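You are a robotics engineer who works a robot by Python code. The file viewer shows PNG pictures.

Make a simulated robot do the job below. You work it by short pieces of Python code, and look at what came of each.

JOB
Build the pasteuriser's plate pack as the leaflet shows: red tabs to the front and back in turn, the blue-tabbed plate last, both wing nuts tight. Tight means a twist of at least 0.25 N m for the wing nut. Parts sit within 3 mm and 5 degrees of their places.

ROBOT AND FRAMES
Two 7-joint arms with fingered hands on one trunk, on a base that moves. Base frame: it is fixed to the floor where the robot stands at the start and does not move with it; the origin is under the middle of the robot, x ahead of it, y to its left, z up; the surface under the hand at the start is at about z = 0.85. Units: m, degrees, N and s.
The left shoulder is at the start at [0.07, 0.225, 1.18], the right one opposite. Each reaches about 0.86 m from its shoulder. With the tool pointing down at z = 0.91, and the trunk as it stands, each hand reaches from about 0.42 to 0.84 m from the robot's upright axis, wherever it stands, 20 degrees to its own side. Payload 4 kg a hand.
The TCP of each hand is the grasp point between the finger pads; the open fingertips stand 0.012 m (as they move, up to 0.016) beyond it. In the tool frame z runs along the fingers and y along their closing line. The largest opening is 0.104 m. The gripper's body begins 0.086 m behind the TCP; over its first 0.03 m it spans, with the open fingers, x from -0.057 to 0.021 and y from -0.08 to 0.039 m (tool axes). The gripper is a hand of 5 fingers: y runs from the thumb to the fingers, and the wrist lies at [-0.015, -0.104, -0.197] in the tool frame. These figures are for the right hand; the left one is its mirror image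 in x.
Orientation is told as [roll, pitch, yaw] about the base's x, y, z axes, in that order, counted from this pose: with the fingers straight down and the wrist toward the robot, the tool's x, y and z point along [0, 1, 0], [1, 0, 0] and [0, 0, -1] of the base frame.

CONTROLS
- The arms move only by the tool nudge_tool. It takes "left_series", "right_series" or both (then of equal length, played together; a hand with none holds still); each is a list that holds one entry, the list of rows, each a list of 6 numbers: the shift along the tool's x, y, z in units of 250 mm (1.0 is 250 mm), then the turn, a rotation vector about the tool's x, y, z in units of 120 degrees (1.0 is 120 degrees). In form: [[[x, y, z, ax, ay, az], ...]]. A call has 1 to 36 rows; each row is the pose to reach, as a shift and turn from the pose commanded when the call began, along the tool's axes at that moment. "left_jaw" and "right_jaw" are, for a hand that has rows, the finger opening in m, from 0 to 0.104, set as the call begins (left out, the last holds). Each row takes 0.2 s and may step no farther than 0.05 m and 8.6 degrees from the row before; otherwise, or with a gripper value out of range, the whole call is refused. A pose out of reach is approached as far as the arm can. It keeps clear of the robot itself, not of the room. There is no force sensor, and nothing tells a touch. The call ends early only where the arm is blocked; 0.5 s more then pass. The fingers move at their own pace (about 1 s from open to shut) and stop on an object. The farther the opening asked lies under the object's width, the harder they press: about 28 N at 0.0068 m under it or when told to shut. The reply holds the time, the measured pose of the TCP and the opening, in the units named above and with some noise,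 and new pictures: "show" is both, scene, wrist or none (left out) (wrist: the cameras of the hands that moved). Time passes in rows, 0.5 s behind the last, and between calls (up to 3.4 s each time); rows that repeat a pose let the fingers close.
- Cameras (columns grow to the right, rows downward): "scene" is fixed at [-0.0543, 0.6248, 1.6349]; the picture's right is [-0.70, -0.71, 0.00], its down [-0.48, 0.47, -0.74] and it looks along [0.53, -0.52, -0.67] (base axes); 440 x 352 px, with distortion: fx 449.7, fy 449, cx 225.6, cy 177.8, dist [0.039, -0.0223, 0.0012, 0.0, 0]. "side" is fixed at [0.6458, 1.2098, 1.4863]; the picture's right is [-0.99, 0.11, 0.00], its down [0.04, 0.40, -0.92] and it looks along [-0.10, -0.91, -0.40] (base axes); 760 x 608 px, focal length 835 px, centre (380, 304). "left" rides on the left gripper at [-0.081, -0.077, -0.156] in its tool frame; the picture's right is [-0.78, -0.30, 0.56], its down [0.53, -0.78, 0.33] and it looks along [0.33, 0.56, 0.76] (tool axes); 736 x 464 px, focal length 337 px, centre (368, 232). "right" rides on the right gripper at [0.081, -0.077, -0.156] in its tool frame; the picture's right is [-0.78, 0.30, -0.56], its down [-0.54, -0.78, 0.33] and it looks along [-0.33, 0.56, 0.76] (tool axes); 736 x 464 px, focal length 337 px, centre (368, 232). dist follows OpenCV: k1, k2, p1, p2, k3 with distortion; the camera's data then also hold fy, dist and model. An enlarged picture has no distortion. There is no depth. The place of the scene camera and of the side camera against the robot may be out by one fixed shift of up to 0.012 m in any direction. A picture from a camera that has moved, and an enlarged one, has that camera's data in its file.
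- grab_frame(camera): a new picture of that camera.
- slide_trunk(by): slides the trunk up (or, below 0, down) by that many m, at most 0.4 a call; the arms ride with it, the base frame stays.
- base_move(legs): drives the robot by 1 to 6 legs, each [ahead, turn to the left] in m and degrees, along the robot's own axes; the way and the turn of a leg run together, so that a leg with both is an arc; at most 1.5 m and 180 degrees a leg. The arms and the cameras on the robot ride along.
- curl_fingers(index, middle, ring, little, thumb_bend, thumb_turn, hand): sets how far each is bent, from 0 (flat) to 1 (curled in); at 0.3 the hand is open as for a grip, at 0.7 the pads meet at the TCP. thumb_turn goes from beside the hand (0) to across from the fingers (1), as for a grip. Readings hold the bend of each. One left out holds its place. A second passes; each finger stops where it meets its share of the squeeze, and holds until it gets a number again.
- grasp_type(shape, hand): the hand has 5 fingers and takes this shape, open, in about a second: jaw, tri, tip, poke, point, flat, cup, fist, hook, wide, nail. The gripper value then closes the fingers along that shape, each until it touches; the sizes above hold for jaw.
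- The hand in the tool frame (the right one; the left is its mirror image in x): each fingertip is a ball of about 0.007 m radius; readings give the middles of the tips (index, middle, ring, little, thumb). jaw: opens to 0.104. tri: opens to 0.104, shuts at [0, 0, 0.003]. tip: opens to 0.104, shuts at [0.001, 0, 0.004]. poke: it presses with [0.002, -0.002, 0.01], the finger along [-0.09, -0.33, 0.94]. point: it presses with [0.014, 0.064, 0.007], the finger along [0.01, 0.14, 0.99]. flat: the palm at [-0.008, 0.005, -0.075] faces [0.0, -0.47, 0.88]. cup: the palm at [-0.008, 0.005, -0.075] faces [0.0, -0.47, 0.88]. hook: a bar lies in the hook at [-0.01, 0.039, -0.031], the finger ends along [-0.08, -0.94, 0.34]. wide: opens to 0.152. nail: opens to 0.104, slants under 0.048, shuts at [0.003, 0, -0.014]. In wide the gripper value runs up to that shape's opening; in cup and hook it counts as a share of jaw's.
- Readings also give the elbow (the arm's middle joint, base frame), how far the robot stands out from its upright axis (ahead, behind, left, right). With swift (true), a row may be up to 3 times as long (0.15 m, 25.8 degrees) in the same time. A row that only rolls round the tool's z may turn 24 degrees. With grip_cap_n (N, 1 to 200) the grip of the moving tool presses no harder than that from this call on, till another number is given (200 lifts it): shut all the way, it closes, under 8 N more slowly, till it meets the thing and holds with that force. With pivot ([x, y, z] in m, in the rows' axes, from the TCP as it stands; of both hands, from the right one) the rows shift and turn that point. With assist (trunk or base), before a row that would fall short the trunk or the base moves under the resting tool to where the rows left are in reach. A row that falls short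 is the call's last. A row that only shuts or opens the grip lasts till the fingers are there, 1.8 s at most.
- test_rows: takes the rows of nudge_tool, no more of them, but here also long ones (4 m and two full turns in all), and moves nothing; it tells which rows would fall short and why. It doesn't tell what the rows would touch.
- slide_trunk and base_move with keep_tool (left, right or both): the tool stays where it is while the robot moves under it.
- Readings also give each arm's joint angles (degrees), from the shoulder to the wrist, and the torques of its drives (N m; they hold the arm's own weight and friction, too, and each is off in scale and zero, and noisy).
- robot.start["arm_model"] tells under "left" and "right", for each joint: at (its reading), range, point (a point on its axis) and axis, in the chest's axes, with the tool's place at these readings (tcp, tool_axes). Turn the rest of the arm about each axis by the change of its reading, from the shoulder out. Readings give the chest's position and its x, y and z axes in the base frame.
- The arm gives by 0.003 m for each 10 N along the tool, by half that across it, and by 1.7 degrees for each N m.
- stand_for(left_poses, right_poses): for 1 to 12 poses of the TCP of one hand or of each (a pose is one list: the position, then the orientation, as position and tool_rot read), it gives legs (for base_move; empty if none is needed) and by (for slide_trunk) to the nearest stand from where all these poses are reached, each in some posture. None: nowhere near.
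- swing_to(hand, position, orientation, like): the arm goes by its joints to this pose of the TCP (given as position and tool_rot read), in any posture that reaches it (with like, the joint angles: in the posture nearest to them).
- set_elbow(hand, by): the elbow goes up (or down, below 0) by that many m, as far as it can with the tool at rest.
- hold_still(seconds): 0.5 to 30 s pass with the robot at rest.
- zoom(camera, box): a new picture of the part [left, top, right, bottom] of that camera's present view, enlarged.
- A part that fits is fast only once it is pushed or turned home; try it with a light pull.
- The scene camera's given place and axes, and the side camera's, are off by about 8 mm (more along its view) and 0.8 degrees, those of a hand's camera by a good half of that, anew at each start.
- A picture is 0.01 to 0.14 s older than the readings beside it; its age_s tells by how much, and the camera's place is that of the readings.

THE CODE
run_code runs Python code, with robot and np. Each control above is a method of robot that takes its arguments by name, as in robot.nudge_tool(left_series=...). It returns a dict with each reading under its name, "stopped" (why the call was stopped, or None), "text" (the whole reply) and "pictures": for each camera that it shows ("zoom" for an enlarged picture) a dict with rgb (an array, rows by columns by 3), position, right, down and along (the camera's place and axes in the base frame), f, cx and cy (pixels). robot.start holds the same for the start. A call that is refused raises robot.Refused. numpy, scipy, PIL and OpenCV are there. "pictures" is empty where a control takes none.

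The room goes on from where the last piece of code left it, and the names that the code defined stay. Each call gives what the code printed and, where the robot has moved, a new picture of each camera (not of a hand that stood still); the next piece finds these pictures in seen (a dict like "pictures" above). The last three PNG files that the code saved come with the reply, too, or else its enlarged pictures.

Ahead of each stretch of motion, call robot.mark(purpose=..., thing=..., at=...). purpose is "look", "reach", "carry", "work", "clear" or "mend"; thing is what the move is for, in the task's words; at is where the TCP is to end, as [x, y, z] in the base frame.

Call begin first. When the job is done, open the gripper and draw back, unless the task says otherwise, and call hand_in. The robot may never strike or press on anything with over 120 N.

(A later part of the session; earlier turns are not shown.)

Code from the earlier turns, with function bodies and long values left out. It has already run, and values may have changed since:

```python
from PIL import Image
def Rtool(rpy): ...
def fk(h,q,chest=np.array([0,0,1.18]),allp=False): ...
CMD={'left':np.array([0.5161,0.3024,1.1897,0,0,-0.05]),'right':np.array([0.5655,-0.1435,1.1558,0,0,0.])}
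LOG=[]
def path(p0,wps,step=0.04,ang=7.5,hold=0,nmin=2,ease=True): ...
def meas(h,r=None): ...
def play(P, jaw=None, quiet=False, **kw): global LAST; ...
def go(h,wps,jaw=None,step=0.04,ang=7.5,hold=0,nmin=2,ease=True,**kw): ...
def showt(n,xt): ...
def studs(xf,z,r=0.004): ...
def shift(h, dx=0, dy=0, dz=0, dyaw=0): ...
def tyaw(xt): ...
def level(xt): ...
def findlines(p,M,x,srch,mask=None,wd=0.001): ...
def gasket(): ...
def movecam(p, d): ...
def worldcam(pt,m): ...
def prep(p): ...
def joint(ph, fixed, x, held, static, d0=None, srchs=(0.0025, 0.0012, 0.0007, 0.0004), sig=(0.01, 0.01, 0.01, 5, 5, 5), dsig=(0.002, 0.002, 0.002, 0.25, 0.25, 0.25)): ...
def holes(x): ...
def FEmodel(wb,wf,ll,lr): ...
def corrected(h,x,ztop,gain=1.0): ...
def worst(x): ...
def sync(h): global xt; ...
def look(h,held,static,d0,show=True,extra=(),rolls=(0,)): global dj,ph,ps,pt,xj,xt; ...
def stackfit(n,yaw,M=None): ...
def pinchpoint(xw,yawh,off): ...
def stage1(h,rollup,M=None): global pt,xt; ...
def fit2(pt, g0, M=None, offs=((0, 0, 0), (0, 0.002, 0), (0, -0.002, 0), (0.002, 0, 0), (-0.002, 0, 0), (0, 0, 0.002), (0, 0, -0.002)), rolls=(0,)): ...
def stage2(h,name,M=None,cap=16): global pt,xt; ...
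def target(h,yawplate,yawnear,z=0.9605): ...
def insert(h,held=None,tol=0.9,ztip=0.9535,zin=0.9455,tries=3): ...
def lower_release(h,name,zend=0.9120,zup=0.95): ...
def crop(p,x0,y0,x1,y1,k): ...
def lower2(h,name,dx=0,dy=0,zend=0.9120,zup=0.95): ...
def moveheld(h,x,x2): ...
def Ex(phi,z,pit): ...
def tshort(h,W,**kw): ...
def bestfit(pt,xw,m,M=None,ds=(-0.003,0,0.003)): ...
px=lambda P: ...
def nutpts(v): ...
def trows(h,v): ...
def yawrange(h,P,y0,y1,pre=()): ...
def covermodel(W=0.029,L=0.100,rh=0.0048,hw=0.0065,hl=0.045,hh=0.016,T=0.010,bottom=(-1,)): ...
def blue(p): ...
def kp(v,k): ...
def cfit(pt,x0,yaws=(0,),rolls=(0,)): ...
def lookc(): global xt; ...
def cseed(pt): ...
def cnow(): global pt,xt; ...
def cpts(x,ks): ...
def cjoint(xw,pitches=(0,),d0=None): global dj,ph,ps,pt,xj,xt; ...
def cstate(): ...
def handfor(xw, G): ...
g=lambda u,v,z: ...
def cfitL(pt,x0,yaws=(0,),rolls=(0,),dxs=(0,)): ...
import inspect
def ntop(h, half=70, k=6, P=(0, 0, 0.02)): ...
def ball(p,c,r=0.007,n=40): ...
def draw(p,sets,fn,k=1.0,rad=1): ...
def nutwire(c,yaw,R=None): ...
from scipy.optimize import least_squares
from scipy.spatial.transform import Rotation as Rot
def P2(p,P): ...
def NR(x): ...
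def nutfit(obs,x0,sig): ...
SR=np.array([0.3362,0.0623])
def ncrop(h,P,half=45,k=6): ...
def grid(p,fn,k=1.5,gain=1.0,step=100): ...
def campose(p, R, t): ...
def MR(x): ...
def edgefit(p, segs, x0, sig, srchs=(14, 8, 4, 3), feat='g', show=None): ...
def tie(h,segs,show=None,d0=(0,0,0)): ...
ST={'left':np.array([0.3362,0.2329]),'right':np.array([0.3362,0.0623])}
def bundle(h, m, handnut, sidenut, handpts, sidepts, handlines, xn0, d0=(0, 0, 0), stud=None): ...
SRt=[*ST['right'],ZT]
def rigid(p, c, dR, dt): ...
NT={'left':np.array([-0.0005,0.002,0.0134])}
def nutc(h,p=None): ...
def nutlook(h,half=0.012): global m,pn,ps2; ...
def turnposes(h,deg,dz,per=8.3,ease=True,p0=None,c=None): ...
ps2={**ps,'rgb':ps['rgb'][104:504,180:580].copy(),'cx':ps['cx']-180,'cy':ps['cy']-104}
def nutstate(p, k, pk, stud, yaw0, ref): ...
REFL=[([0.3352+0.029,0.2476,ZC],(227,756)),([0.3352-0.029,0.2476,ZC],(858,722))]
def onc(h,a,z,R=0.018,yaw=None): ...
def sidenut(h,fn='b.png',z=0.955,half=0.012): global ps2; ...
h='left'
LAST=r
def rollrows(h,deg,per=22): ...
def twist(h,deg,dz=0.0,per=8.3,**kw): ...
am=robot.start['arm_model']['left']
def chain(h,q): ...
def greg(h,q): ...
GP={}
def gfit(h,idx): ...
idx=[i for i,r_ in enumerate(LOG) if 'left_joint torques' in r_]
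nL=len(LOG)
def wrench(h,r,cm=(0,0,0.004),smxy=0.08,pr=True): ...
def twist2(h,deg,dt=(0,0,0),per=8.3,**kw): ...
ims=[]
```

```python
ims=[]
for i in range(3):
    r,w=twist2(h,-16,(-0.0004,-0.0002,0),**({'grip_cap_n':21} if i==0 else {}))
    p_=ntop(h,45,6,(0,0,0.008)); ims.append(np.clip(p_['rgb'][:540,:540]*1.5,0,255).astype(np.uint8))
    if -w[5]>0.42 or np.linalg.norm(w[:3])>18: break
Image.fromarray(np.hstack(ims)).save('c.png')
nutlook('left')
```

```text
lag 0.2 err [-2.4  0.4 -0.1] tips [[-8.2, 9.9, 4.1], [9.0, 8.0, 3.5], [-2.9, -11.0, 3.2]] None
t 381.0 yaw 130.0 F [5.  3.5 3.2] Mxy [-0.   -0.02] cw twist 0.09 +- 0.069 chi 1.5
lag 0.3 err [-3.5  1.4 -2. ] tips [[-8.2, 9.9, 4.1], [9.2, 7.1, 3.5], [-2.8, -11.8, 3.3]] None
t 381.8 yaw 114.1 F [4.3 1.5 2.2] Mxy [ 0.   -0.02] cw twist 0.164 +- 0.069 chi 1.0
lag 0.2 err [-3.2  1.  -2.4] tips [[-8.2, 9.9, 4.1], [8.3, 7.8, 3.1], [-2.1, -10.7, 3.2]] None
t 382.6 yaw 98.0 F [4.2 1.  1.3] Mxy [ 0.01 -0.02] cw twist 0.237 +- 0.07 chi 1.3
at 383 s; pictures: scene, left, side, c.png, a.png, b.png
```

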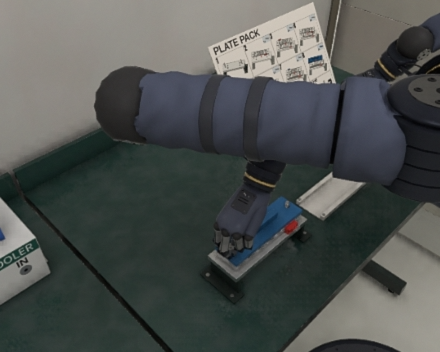

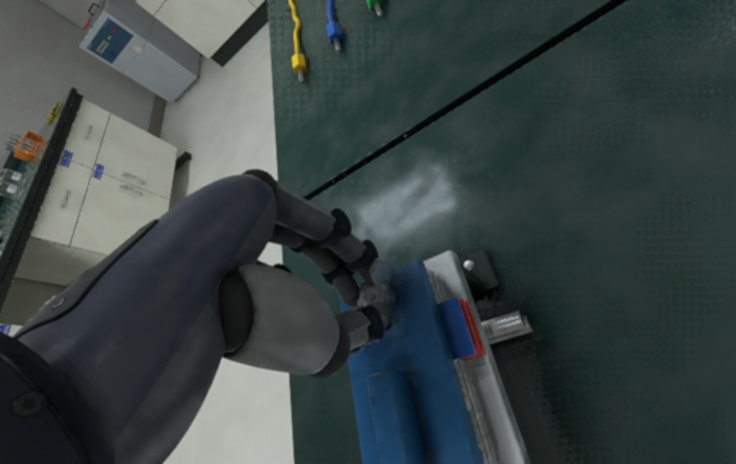

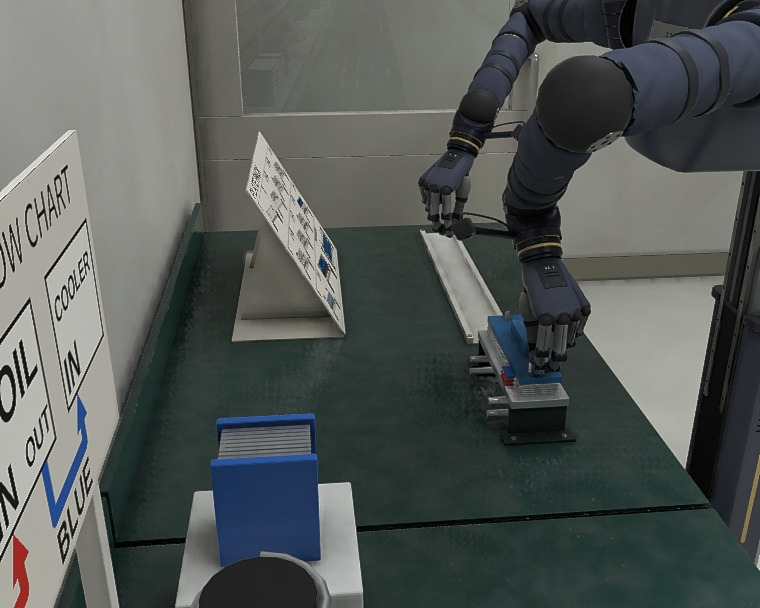

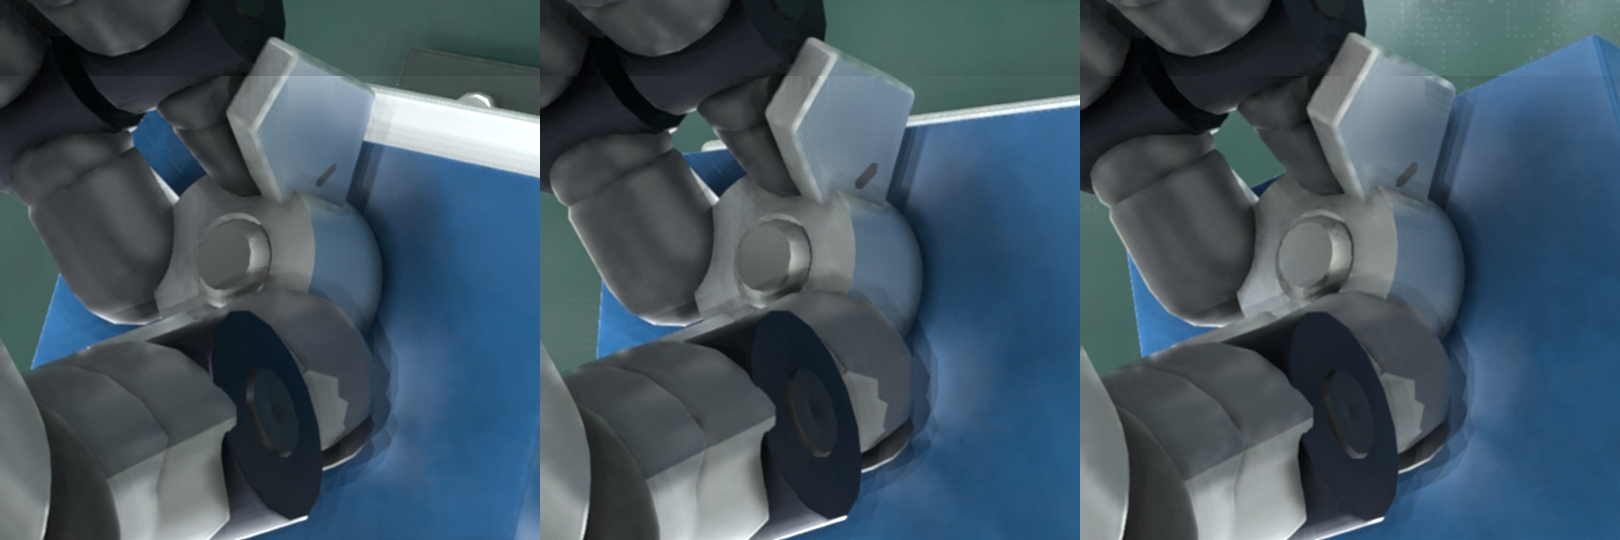

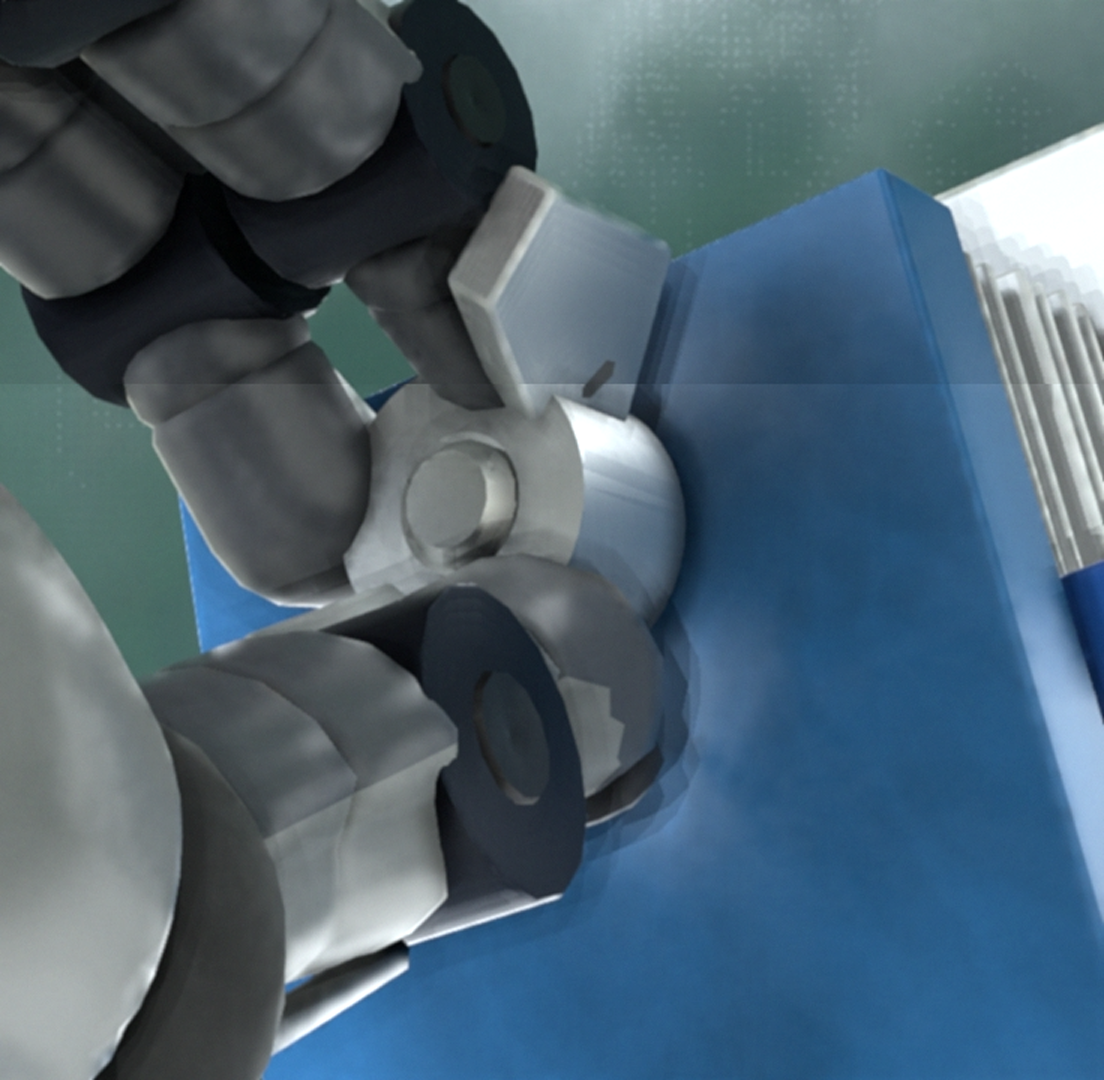

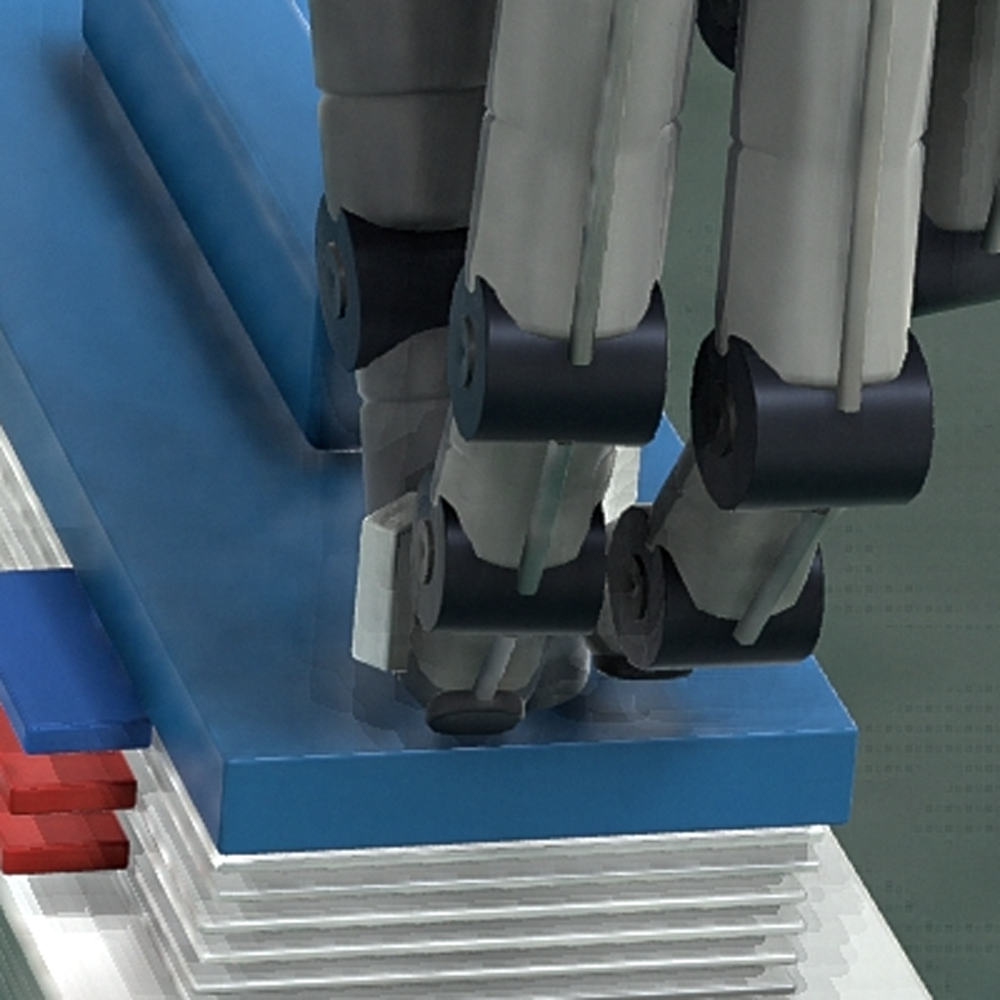

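```python
r,w=twist2(h,-17,(0,0,0))
print(LAST["left joints allow a turn about the tool's z of"])
ptr=ntop('right',60,6,(0,0,0.0)); grid(ptr,'a.png',1.5,1.5)
for y1 in (-200,-230,-260):
    W=[[*SR,0.985,0,0,110],[*SR,0.952,0,0,110]]+[[*SR,0.952,0,0,yy] for yy in np.linspace(110,y1,7)[1:]]
    print(y1,tshort('right',W,ang=25,step=0.1)[:230])
for y0 in (125,135,145):
    print(y0,tshort('right',[[*SR,0.985,0,0,y0],[*SR,0.952,0,0,y0]],ang=25,step=0.1)[:200])
sidenut('left')
```

```text
lag 0.5 err [-2.2  1.7 -1.2] tips [[-8.2, 9.9, 4.1], [9.3, 7.3, 2.7], [-2.1, -10.7, 3.2]] None
t 383.8 yaw 81.3 F [ 2.9 -1.5  1.2] Mxy [ 0.02 -0.04] cw twist 0.203 +- 0.07 chi 2.1
[10.0, -210.0]
-200 right hand would fall short: row 10, 11, 12, 13, 14, 15, 16, 17, 18 (row 10: the arm would meet the other arm; short by 0.0 m and 9.0 degrees; another posture of the arm reaches the last pose; with assist the robot looks for a pla
-230 right hand would fall short: row 10, 11, 12, 13, 14, 15, 16, 17, 18, 19 (row 10: the arm would meet the other arm; short by 0.0 m and 12.0 degrees; another posture of the arm reaches the last pose; with assist the robot looks for 
-260 right hand would fall short: row 10, 11, 12, 13, 14, 15, 16, 17, 18 (row 10: the arm would meet the other arm; short by 0.0 m and 15.0 degrees; another posture of the arm reaches the last pose; with assist the robot looks for a pl
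125 right hand would fall short: row 4, 5, 6 (row 4: joint 3, 7 at its end (1 is at the shoulder); short by 0.059 m and 17.0 degrees; another posture of the arm reaches the last pose; with assist the robo
135 right hand would fall short: row 3, 4, 5, 6 (row 3: joint 3, 7 at its end (1 is at the shoulder); short by 0.016 m and 6.0 degrees; another posture of the arm reaches the last pose; with assist the ro
145 right hand would fall short: row 3, 4, 5, 6, 7 (row 3: joint 3, 7 at its end (1 is at the shoulder); short by 0.015 m and 6.0 degrees; another posture of the arm reaches the last pose; with assist the
at 384 s; pictures: scene, left, side, a.png, b.png
```

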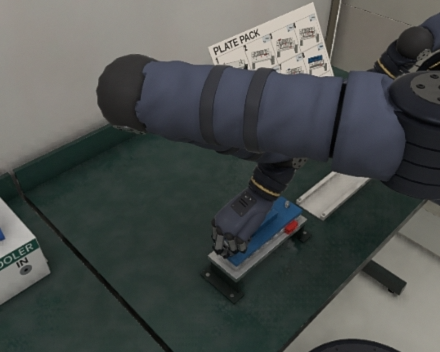

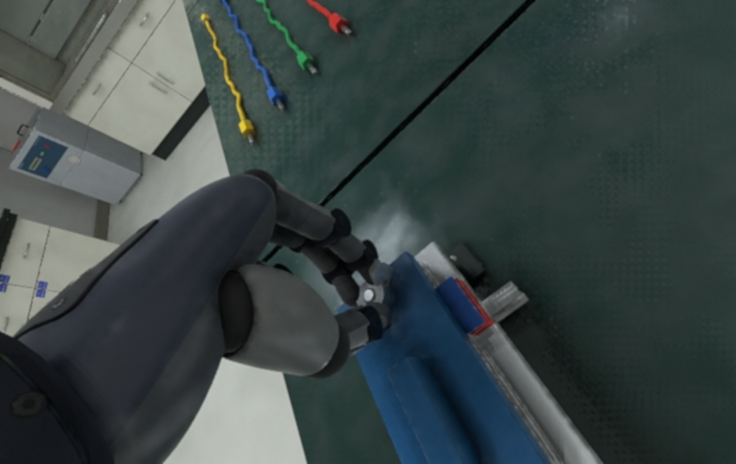

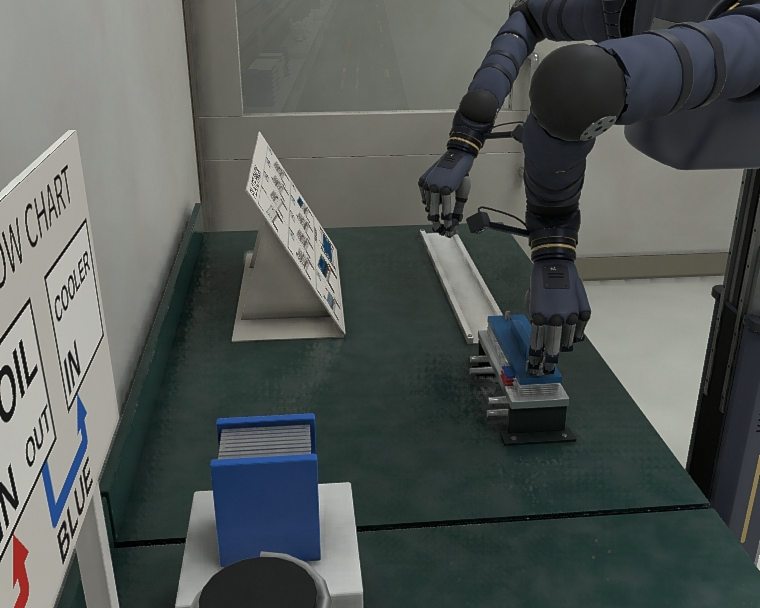

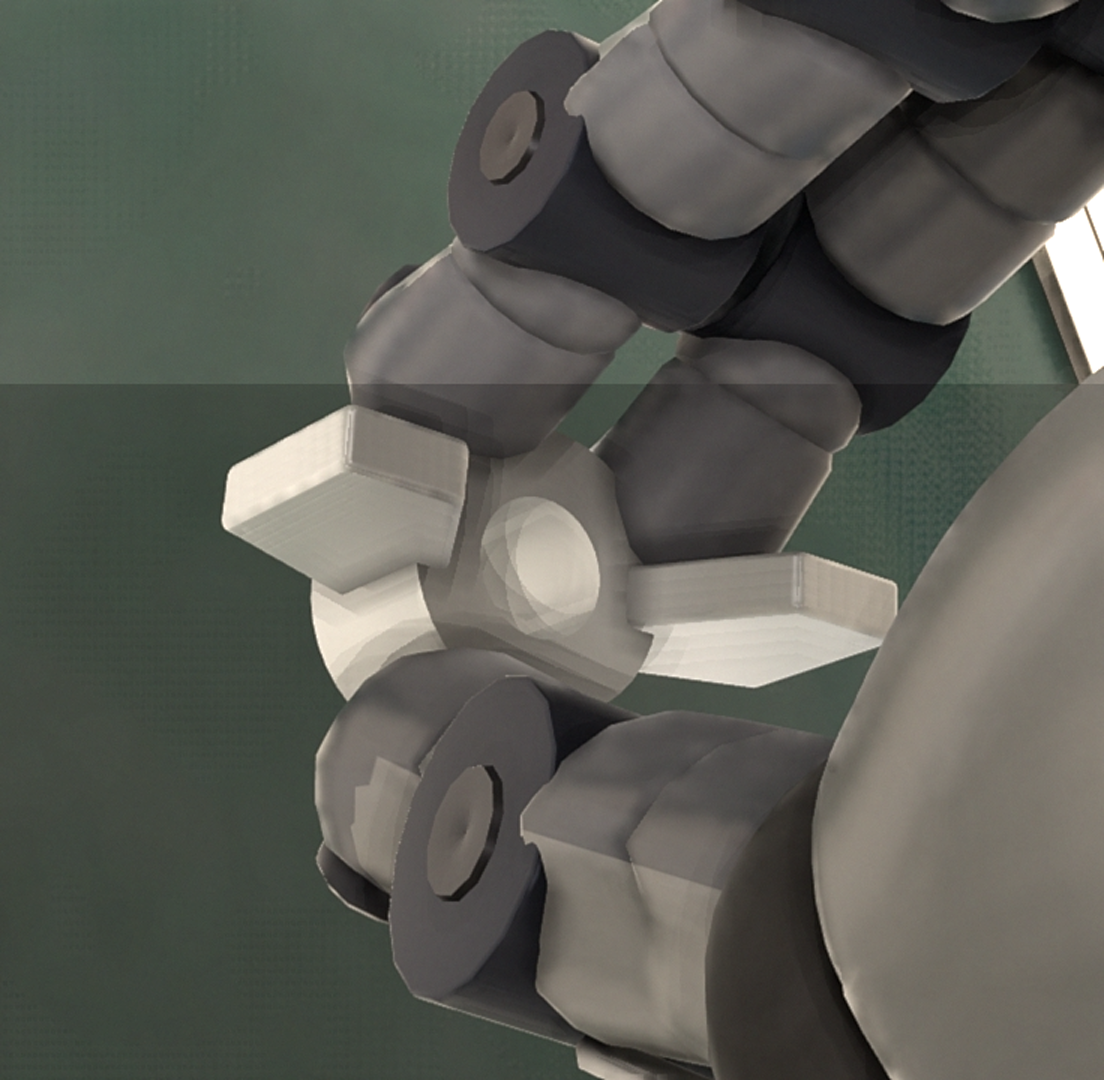

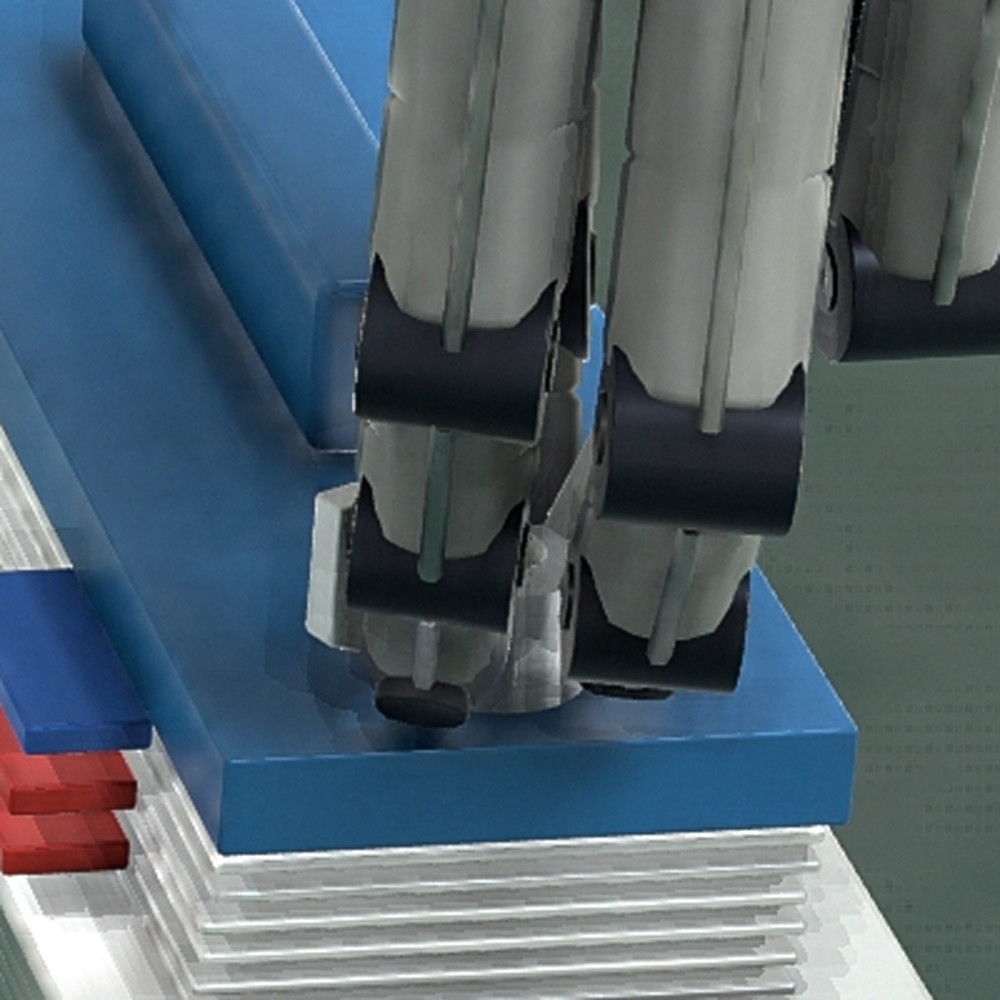

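```python
pkR={'o+-':(353,404),'o++':(346,468),'i+-':(468,441),'i++':(462,502),'b++':(221,524),'o--':(896,582),'i--':(802,551),'i-+':(796,608),'b-+':(755,687),'c':(540,565)}
xr,res=nutfit([(ptr,1.5,pkR,0.7)],np.array([0,-0.002,0.0122,180,0,-15]),[0.02,0.02,0.001,3,3,30]); print(np.round(xr,4),np.round(res,1))
NT['right']=np.array([xr[0]+0.0005,xr[1],xr[2]])
h='left'
robot.mark(purpose='clear',thing='left wing nut',at=[0.28,0.38,1.01])
p=CMD[h].copy(); p[:3]+=[-0.001,0.001,0]; p[5]+=4
up1=p.copy(); up1[2]=0.984
r=play({h:[p,p]+list(path(p,[up1],step=0.012))},{h:0.032},grip_cap_n=200)
robot.mark(purpose='carry',thing='right wing nut',at=[0.336,0.064,0.955])
yR=100
tR=np.r_[ST['right'],0]-Rtool([0,0,yR])@NT['right']
WL=[[0.28,0.38,1.01,0,0,-83]]; WR=[[0.36,-0.08,0.992,0,0,75],[tR[0],tR[1],0.985,0,0,yR]]
print(tshort('left',WL),'|',tshort('right',WR)[:200])
PL=path(CMD['left'],WL,step=0.03,ang=8.3); n=len(PL)
PR=list(path(CMD['right'],WR,step=0.016,ang=4)); print(n,len(PR))
PR=[CMD['right'].copy()]*(n-len(PR))+PR if len(PR)<n else PR
PL=list(PL)+[PL[-1]]*(len(PR)-len(PL))
print(len(PL),len(PR))
```

```text
[ -0.0001  -0.002    0.0117 181.703    0.6028 -14.3277] [ 0.5  0.3  0.5 -1.1 -1.1  0.1 -1.  -0.3  1.1  0.4 -0.1  0.3 -0.2  0.3  1.6  0.5 -0.3 -1.5 -1.   0.9]
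left t 385.4 at [ 0.3359  0.2318  0.9837  0.1    -0.2    85.    ] err mm [ 0.1  1.1 -0.3] deg [ 0.1 -0.2  0.2] gap 0.0326 stopped None
   tips [-0.008, 0.0235, 0.0039] [0.008, 0.0242, 0.0039] [-0.0001, -0.024, 0.0036] q [92.5, 30.4, -132.8, 128.6, 69.1, -93.9, -171.3] chest z 1.3571
   tau [12.34, -1.04, 3.42, 1.48, -0.07, -0.82, -0.01]
every row is in reach | every row is in reach
26 20
26 26
at 385 s; pictures: scene, left, side
```

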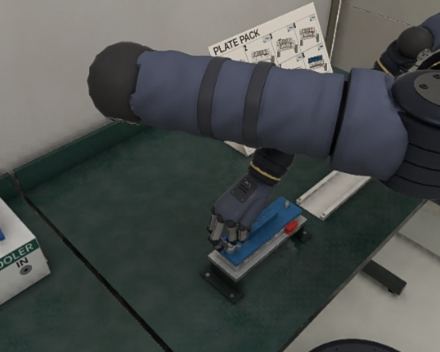

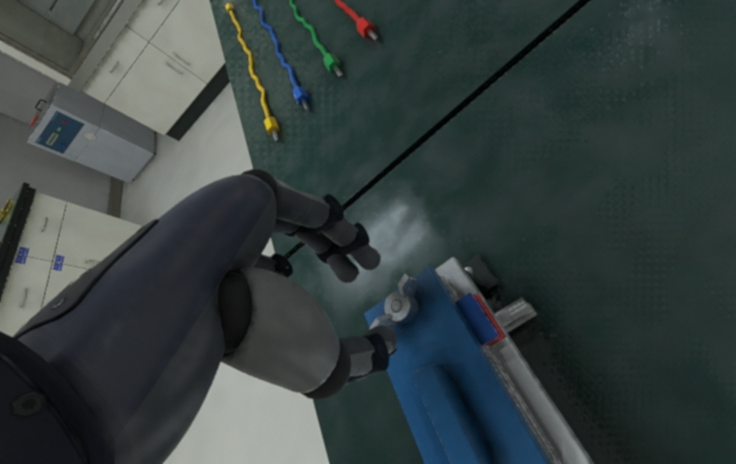

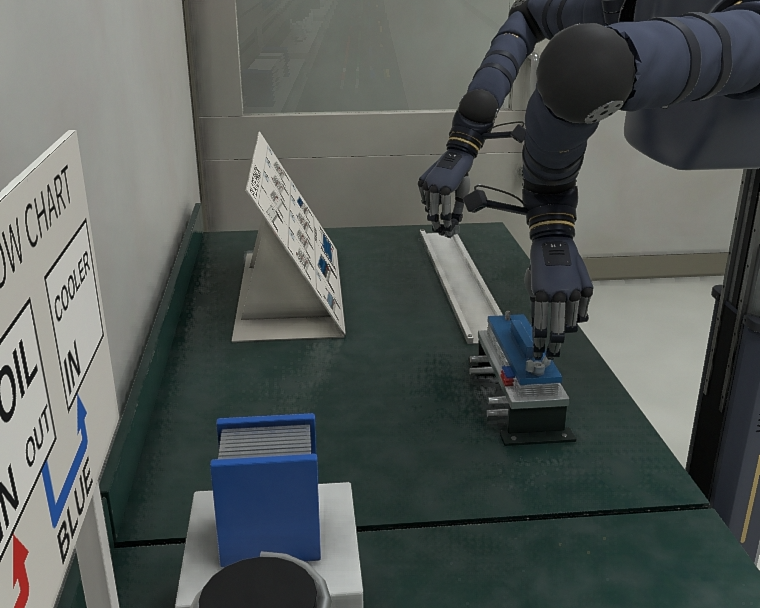

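```python
r=play({'left':PL,'right':PR})
h='right'
sidenut('left','c.png'); psL=ps2
m=meas(h); pn=ntop(h,60,6,(0.0,0.0,0.02)); grid(pn,'a.png',1.5,1.5)
sidenut('right','b.png',0.962)
for y1 in (-200,-230,-260):
    W=[[*SR,0.952,0,0,100]]+[[*SR,0.952,0,0,yy] for yy in np.linspace(100,y1,7)[1:]]
    print(y1,tshort('right',W,ang=25,step=0.1)[:230])
```

```text
left t 391.1 at [  0.2782   0.3806   1.0072  -0.1      0.2    -82.9   ] err mm [-1.8  0.6 -2.8] deg [-0.1  0.2  0.1] gap 0.0329 stopped None
   tips [-0.008, 0.0235, 0.0039] [0.008, 0.0242, 0.0039] [-0.0001, -0.024, 0.0036] q [91.4, 103.4, -120.6, 117.1, 117.1, -55.4, -87.3] chest z 1.3568
   tau [1.81, -1.34, 5.34, 1.25, 0.43, -0.11, 0.08]
right t 391.1 at [  0.337    0.0642   0.985    0.       0.1    100.1   ] err mm [ 0.8 -0.1  0. ] deg [0.  0.1 0.1] gap 0.0082 stopped None
   tips [0.0088, 0.0089, 0.0039] [-0.0091, 0.0081, 0.0041] [0.0002, -0.0155, 0.0028] q [99.2, 8.7, -133.9, 111.1, -102.5, 10.3, -173.7] chest z 1.3568
   tau [16.57, 0.55, 5.25, 0.39, -0.03, -0.93, 0.11]
-200 every row is in reach
-230 every row is in reach
-260 every row is in reach
at 391 s; pictures: scene, right, left, side, c.png, a.png, b.png
```

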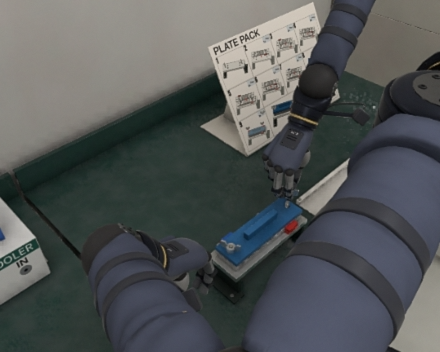

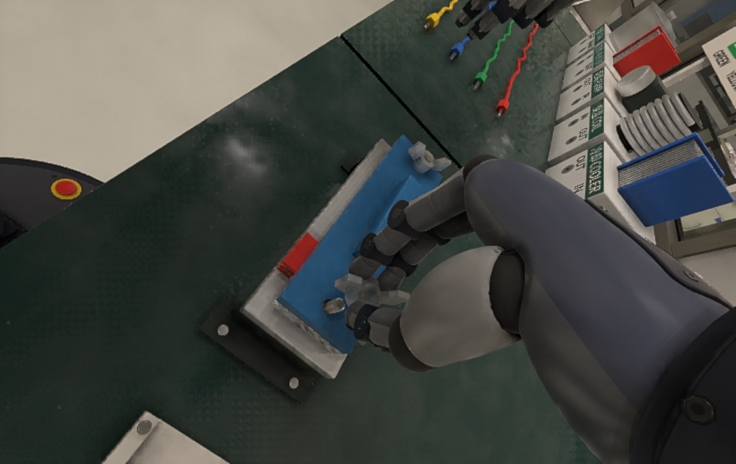

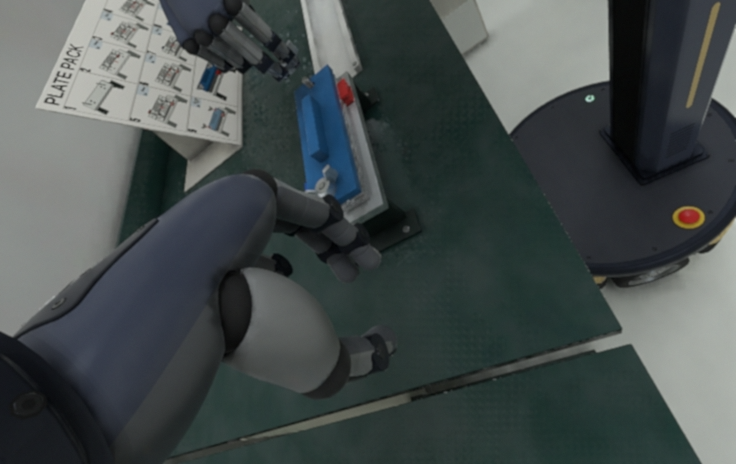

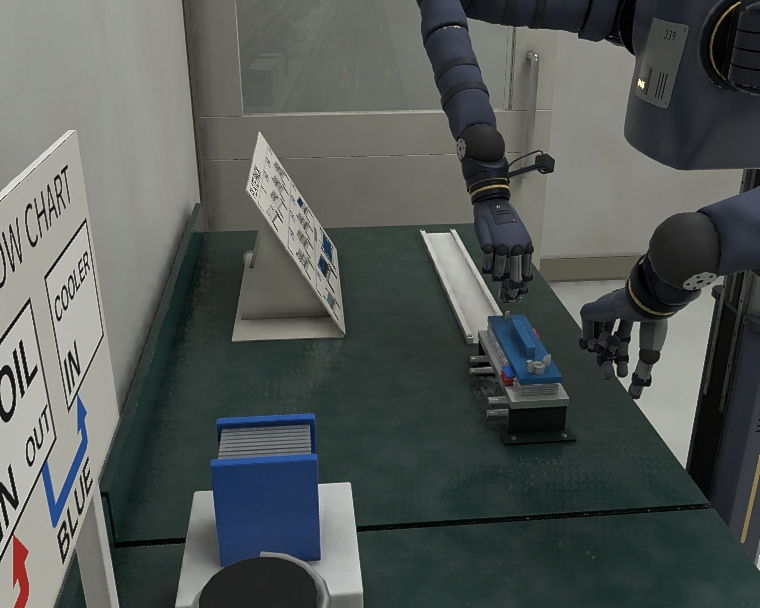

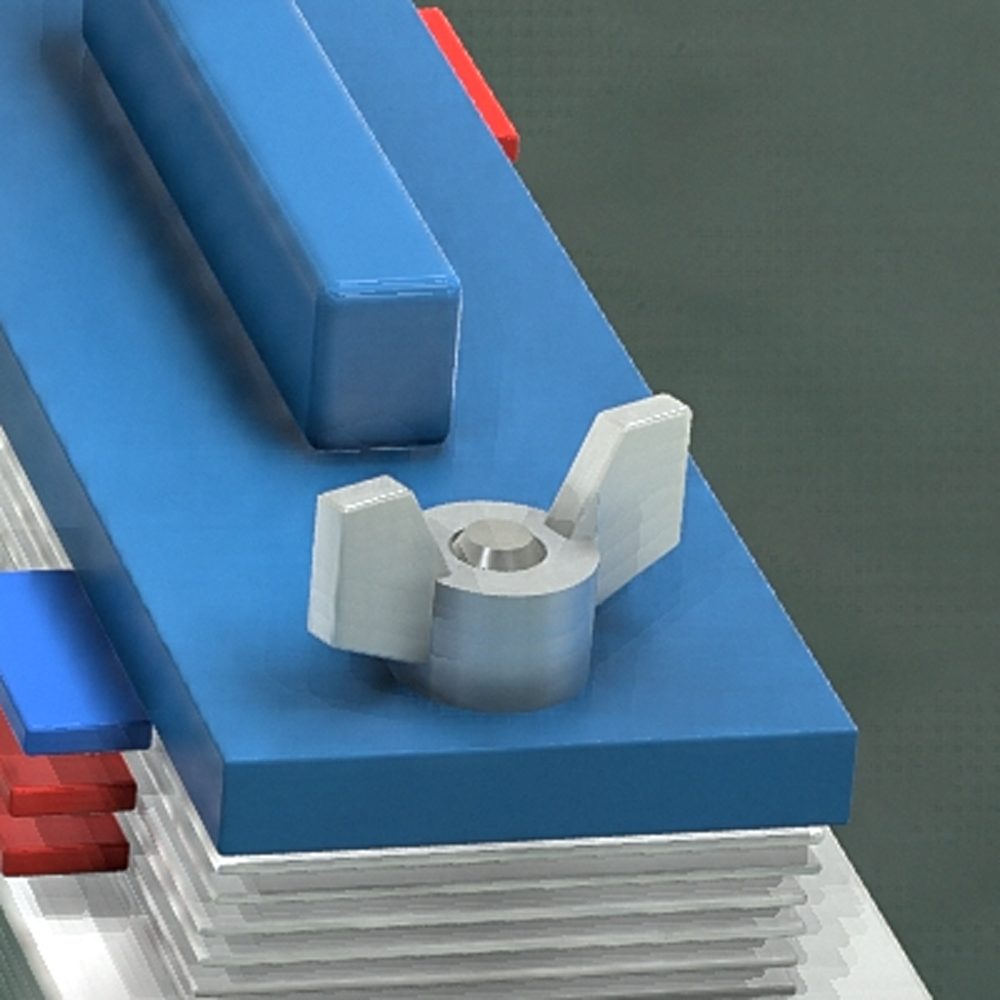

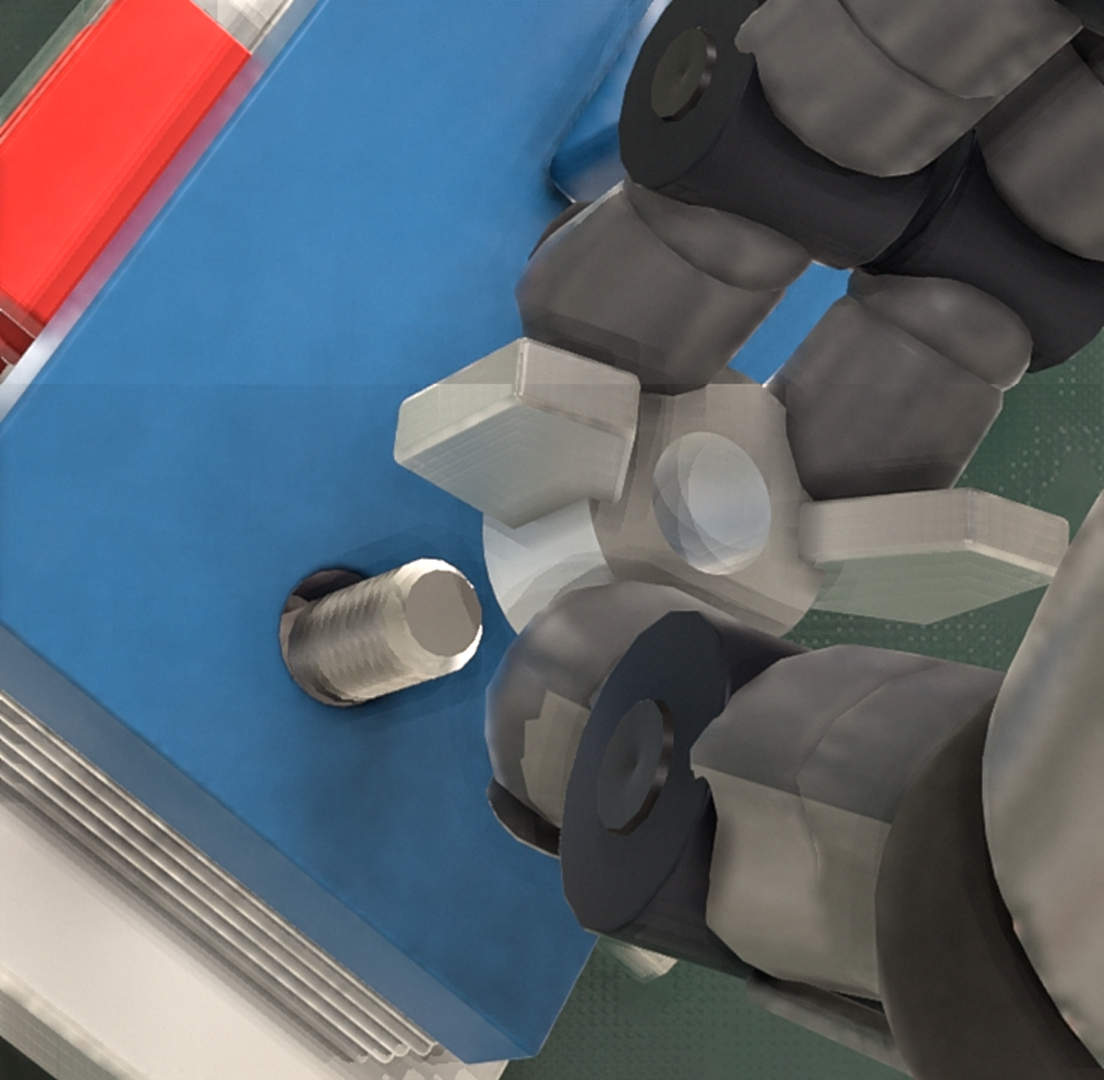

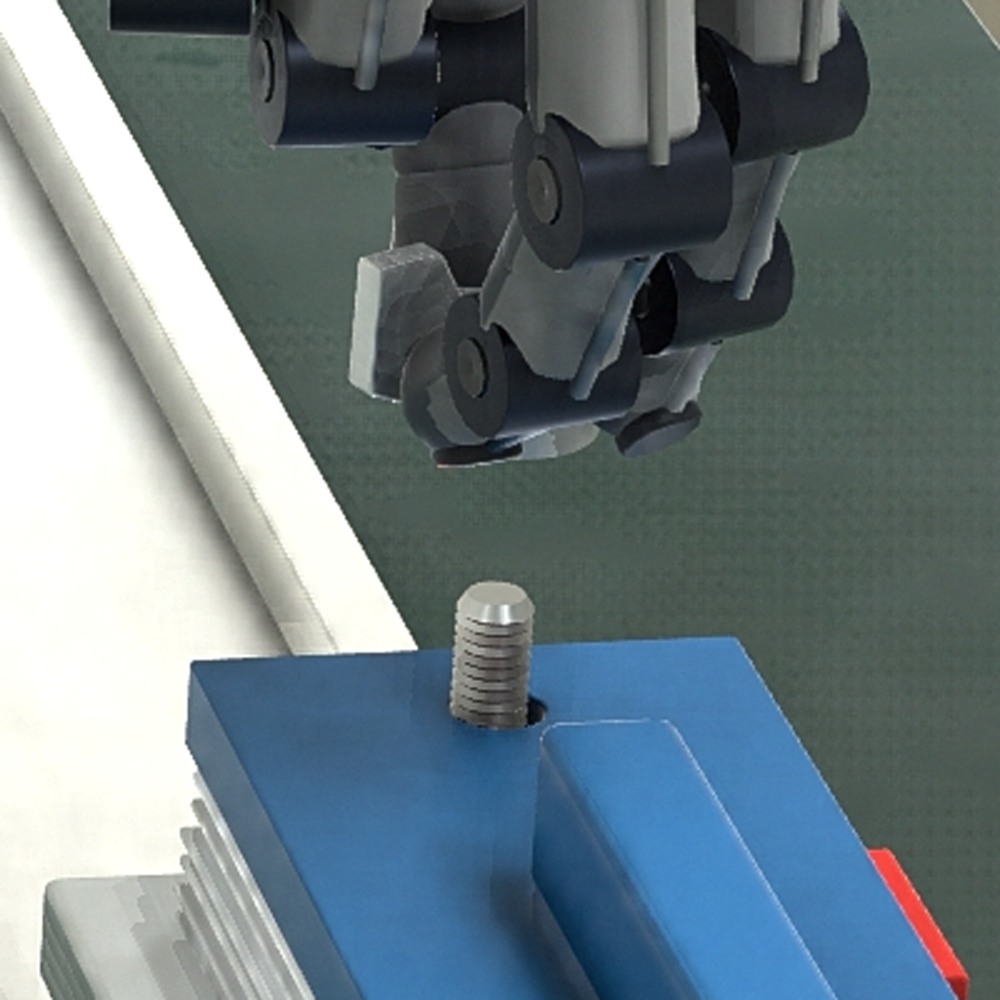

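```python
hnR={'o+-':(525,338),'o++':(518,402),'i+-':(640,376),'i++':(634,437),'b++':(394,458),'o--':(1068,517),'i--':(974,487),'i-+':(968,543),'b-+':(927,624),'c':(712,502)}
sn=(ps2,2.5,{'o-+':(360,258),'o--':(380,268),'i-+':(421,242),'i--':(443,256),'b-+':(350,385),'b--':(373,397)})
hp=[(pn,1.5,'c',[0,-0.0853,0],(337,637)),(pn,1.5,'w',SRt,(443,612)),(pn,1.5,'c',[0.029,-0.1,0],(537,1055))]
sp=[(ps2,2.5,'w',SRt,(494,595)),(ps2,2.5,'c',[0.029,-0.1,0],(191,661)),(ps2,2.5,'c',[-0.029,-0.1,0],(737,637)),(ps2,2.5,'c',[0,-0.0853,0],(501,712))]
hl=[(pn,1.5,'c',[-0.029,-0.1,0],[-0.029,0,0],uv) for uv in ((0,437),(330,0))]+[(pn,1.5,'c',[-0.029,-0.1,0],[0.029,-0.1,0],(0,622))]
zb,fun=bundle('right',m,(pn,1.5,hnR),sn,hp,sp,hl,np.array([0.336,0.062,0.972,0,0,204]),d0=(0,0,-0.001)); print(np.round(fun,1))
pkl={'o++':(341,503),'o+-':(318,494),'i++':(410,488),'i+-':(386,474),'b++':(331,645),'b+-':(308,631),'o-+':(692,410),'o--':(665,393),'i-+':(625,425),'i--':(600,411),'b-+':(683,539)}
zl=nutstate(psL,2.5,pkl,'left',25,REFL)
```

```text
nut bottom - stud tip mm [ 0.02  1.23 20.06] sd [0.19 0.26 0.24] axis tilt x,y deg [-0.4  1.7] yaw 204.1
 cam d [-2.   0.2 -0.8] w [-0.07  0.23  0.08] cover [-0.12 -0.37 -0.11  0.38] side [-0.3  0.1  0.4]
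 nut in tool mm [-1.1 -1.  13.1] rms 0.81 max 1.9
[ 0.6  0.7  0.5 -0.9 -1.1  0.2 -1.1 -0.5  1.9  0.4 -0.6  0.8 -0.7  0.3  0.7  0.6  0.1 -1.7 -0.4  0.1  0.1  0.   1.   1.6 -0.5  0.6 -0.5  0.1  0.2 -1.7 -0.4
 -1.1  1.8  1.5  0.5  0.8 -0.4  0.4  1.3  0.1 -0.2  0.6  0.2  0.8 -1.3 -1.   1.4  1.3  0.9 -0.7  0.1  0.1 -0.2  0.8  0.3 -0.2 -0.5 -0.3  0.5 -0.1  0.1  0.2]
gap mm -0.33 yaw 23.2 dx -0.0 rms 0.85 off [ 0.6 -4.7]
at 391 s; pictures: none, as the robot has not moved
```

```python
NT['right']=np.array([0.0002,-0.0018,0.0125])
dR=Rot.from_rotvec([1.2,0.2,-2.0],degrees=True).as_matrix()
p=rigid(CMD['right'],nutc('right'),dR,[0.0002,-0.0012,-0.018]); print(np.round(p,4))
mid=p.copy(); mid[2]+=0.007
r=go('right',[mid,p],step=0.006)
m=meas(h); pn=ntop(h,60,6,(0.0,0.0,0.02)); grid(pn,'a.png',1.5,1.5)
sidenut('right','b.png',0.962)
```

```text
[ 0.3365  0.0628  0.967   0.0098 -1.2165 97.9998]
right t 392.6 at [ 0.337   0.0628  0.9669  0.     -1.     98.3   ] err mm [ 0.5 -0.  -0.1] deg [-0.   0.2  0.3] gap 0.0093 stopped None
   tips [0.0082, 0.0099, 0.004] [-0.0091, 0.0081, 0.0041] [0.0001, -0.015, 0.0029] q [93.0, 12.1, -131.0, 110.1, -111.4, 13.4, -169.3] chest z 1.3568
   tau [15.99, 0.1, 5.32, 1.25, -0.09, -0.88, -0.04]
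at 393 s; pictures: scene, right, side, a.png, b.png
```

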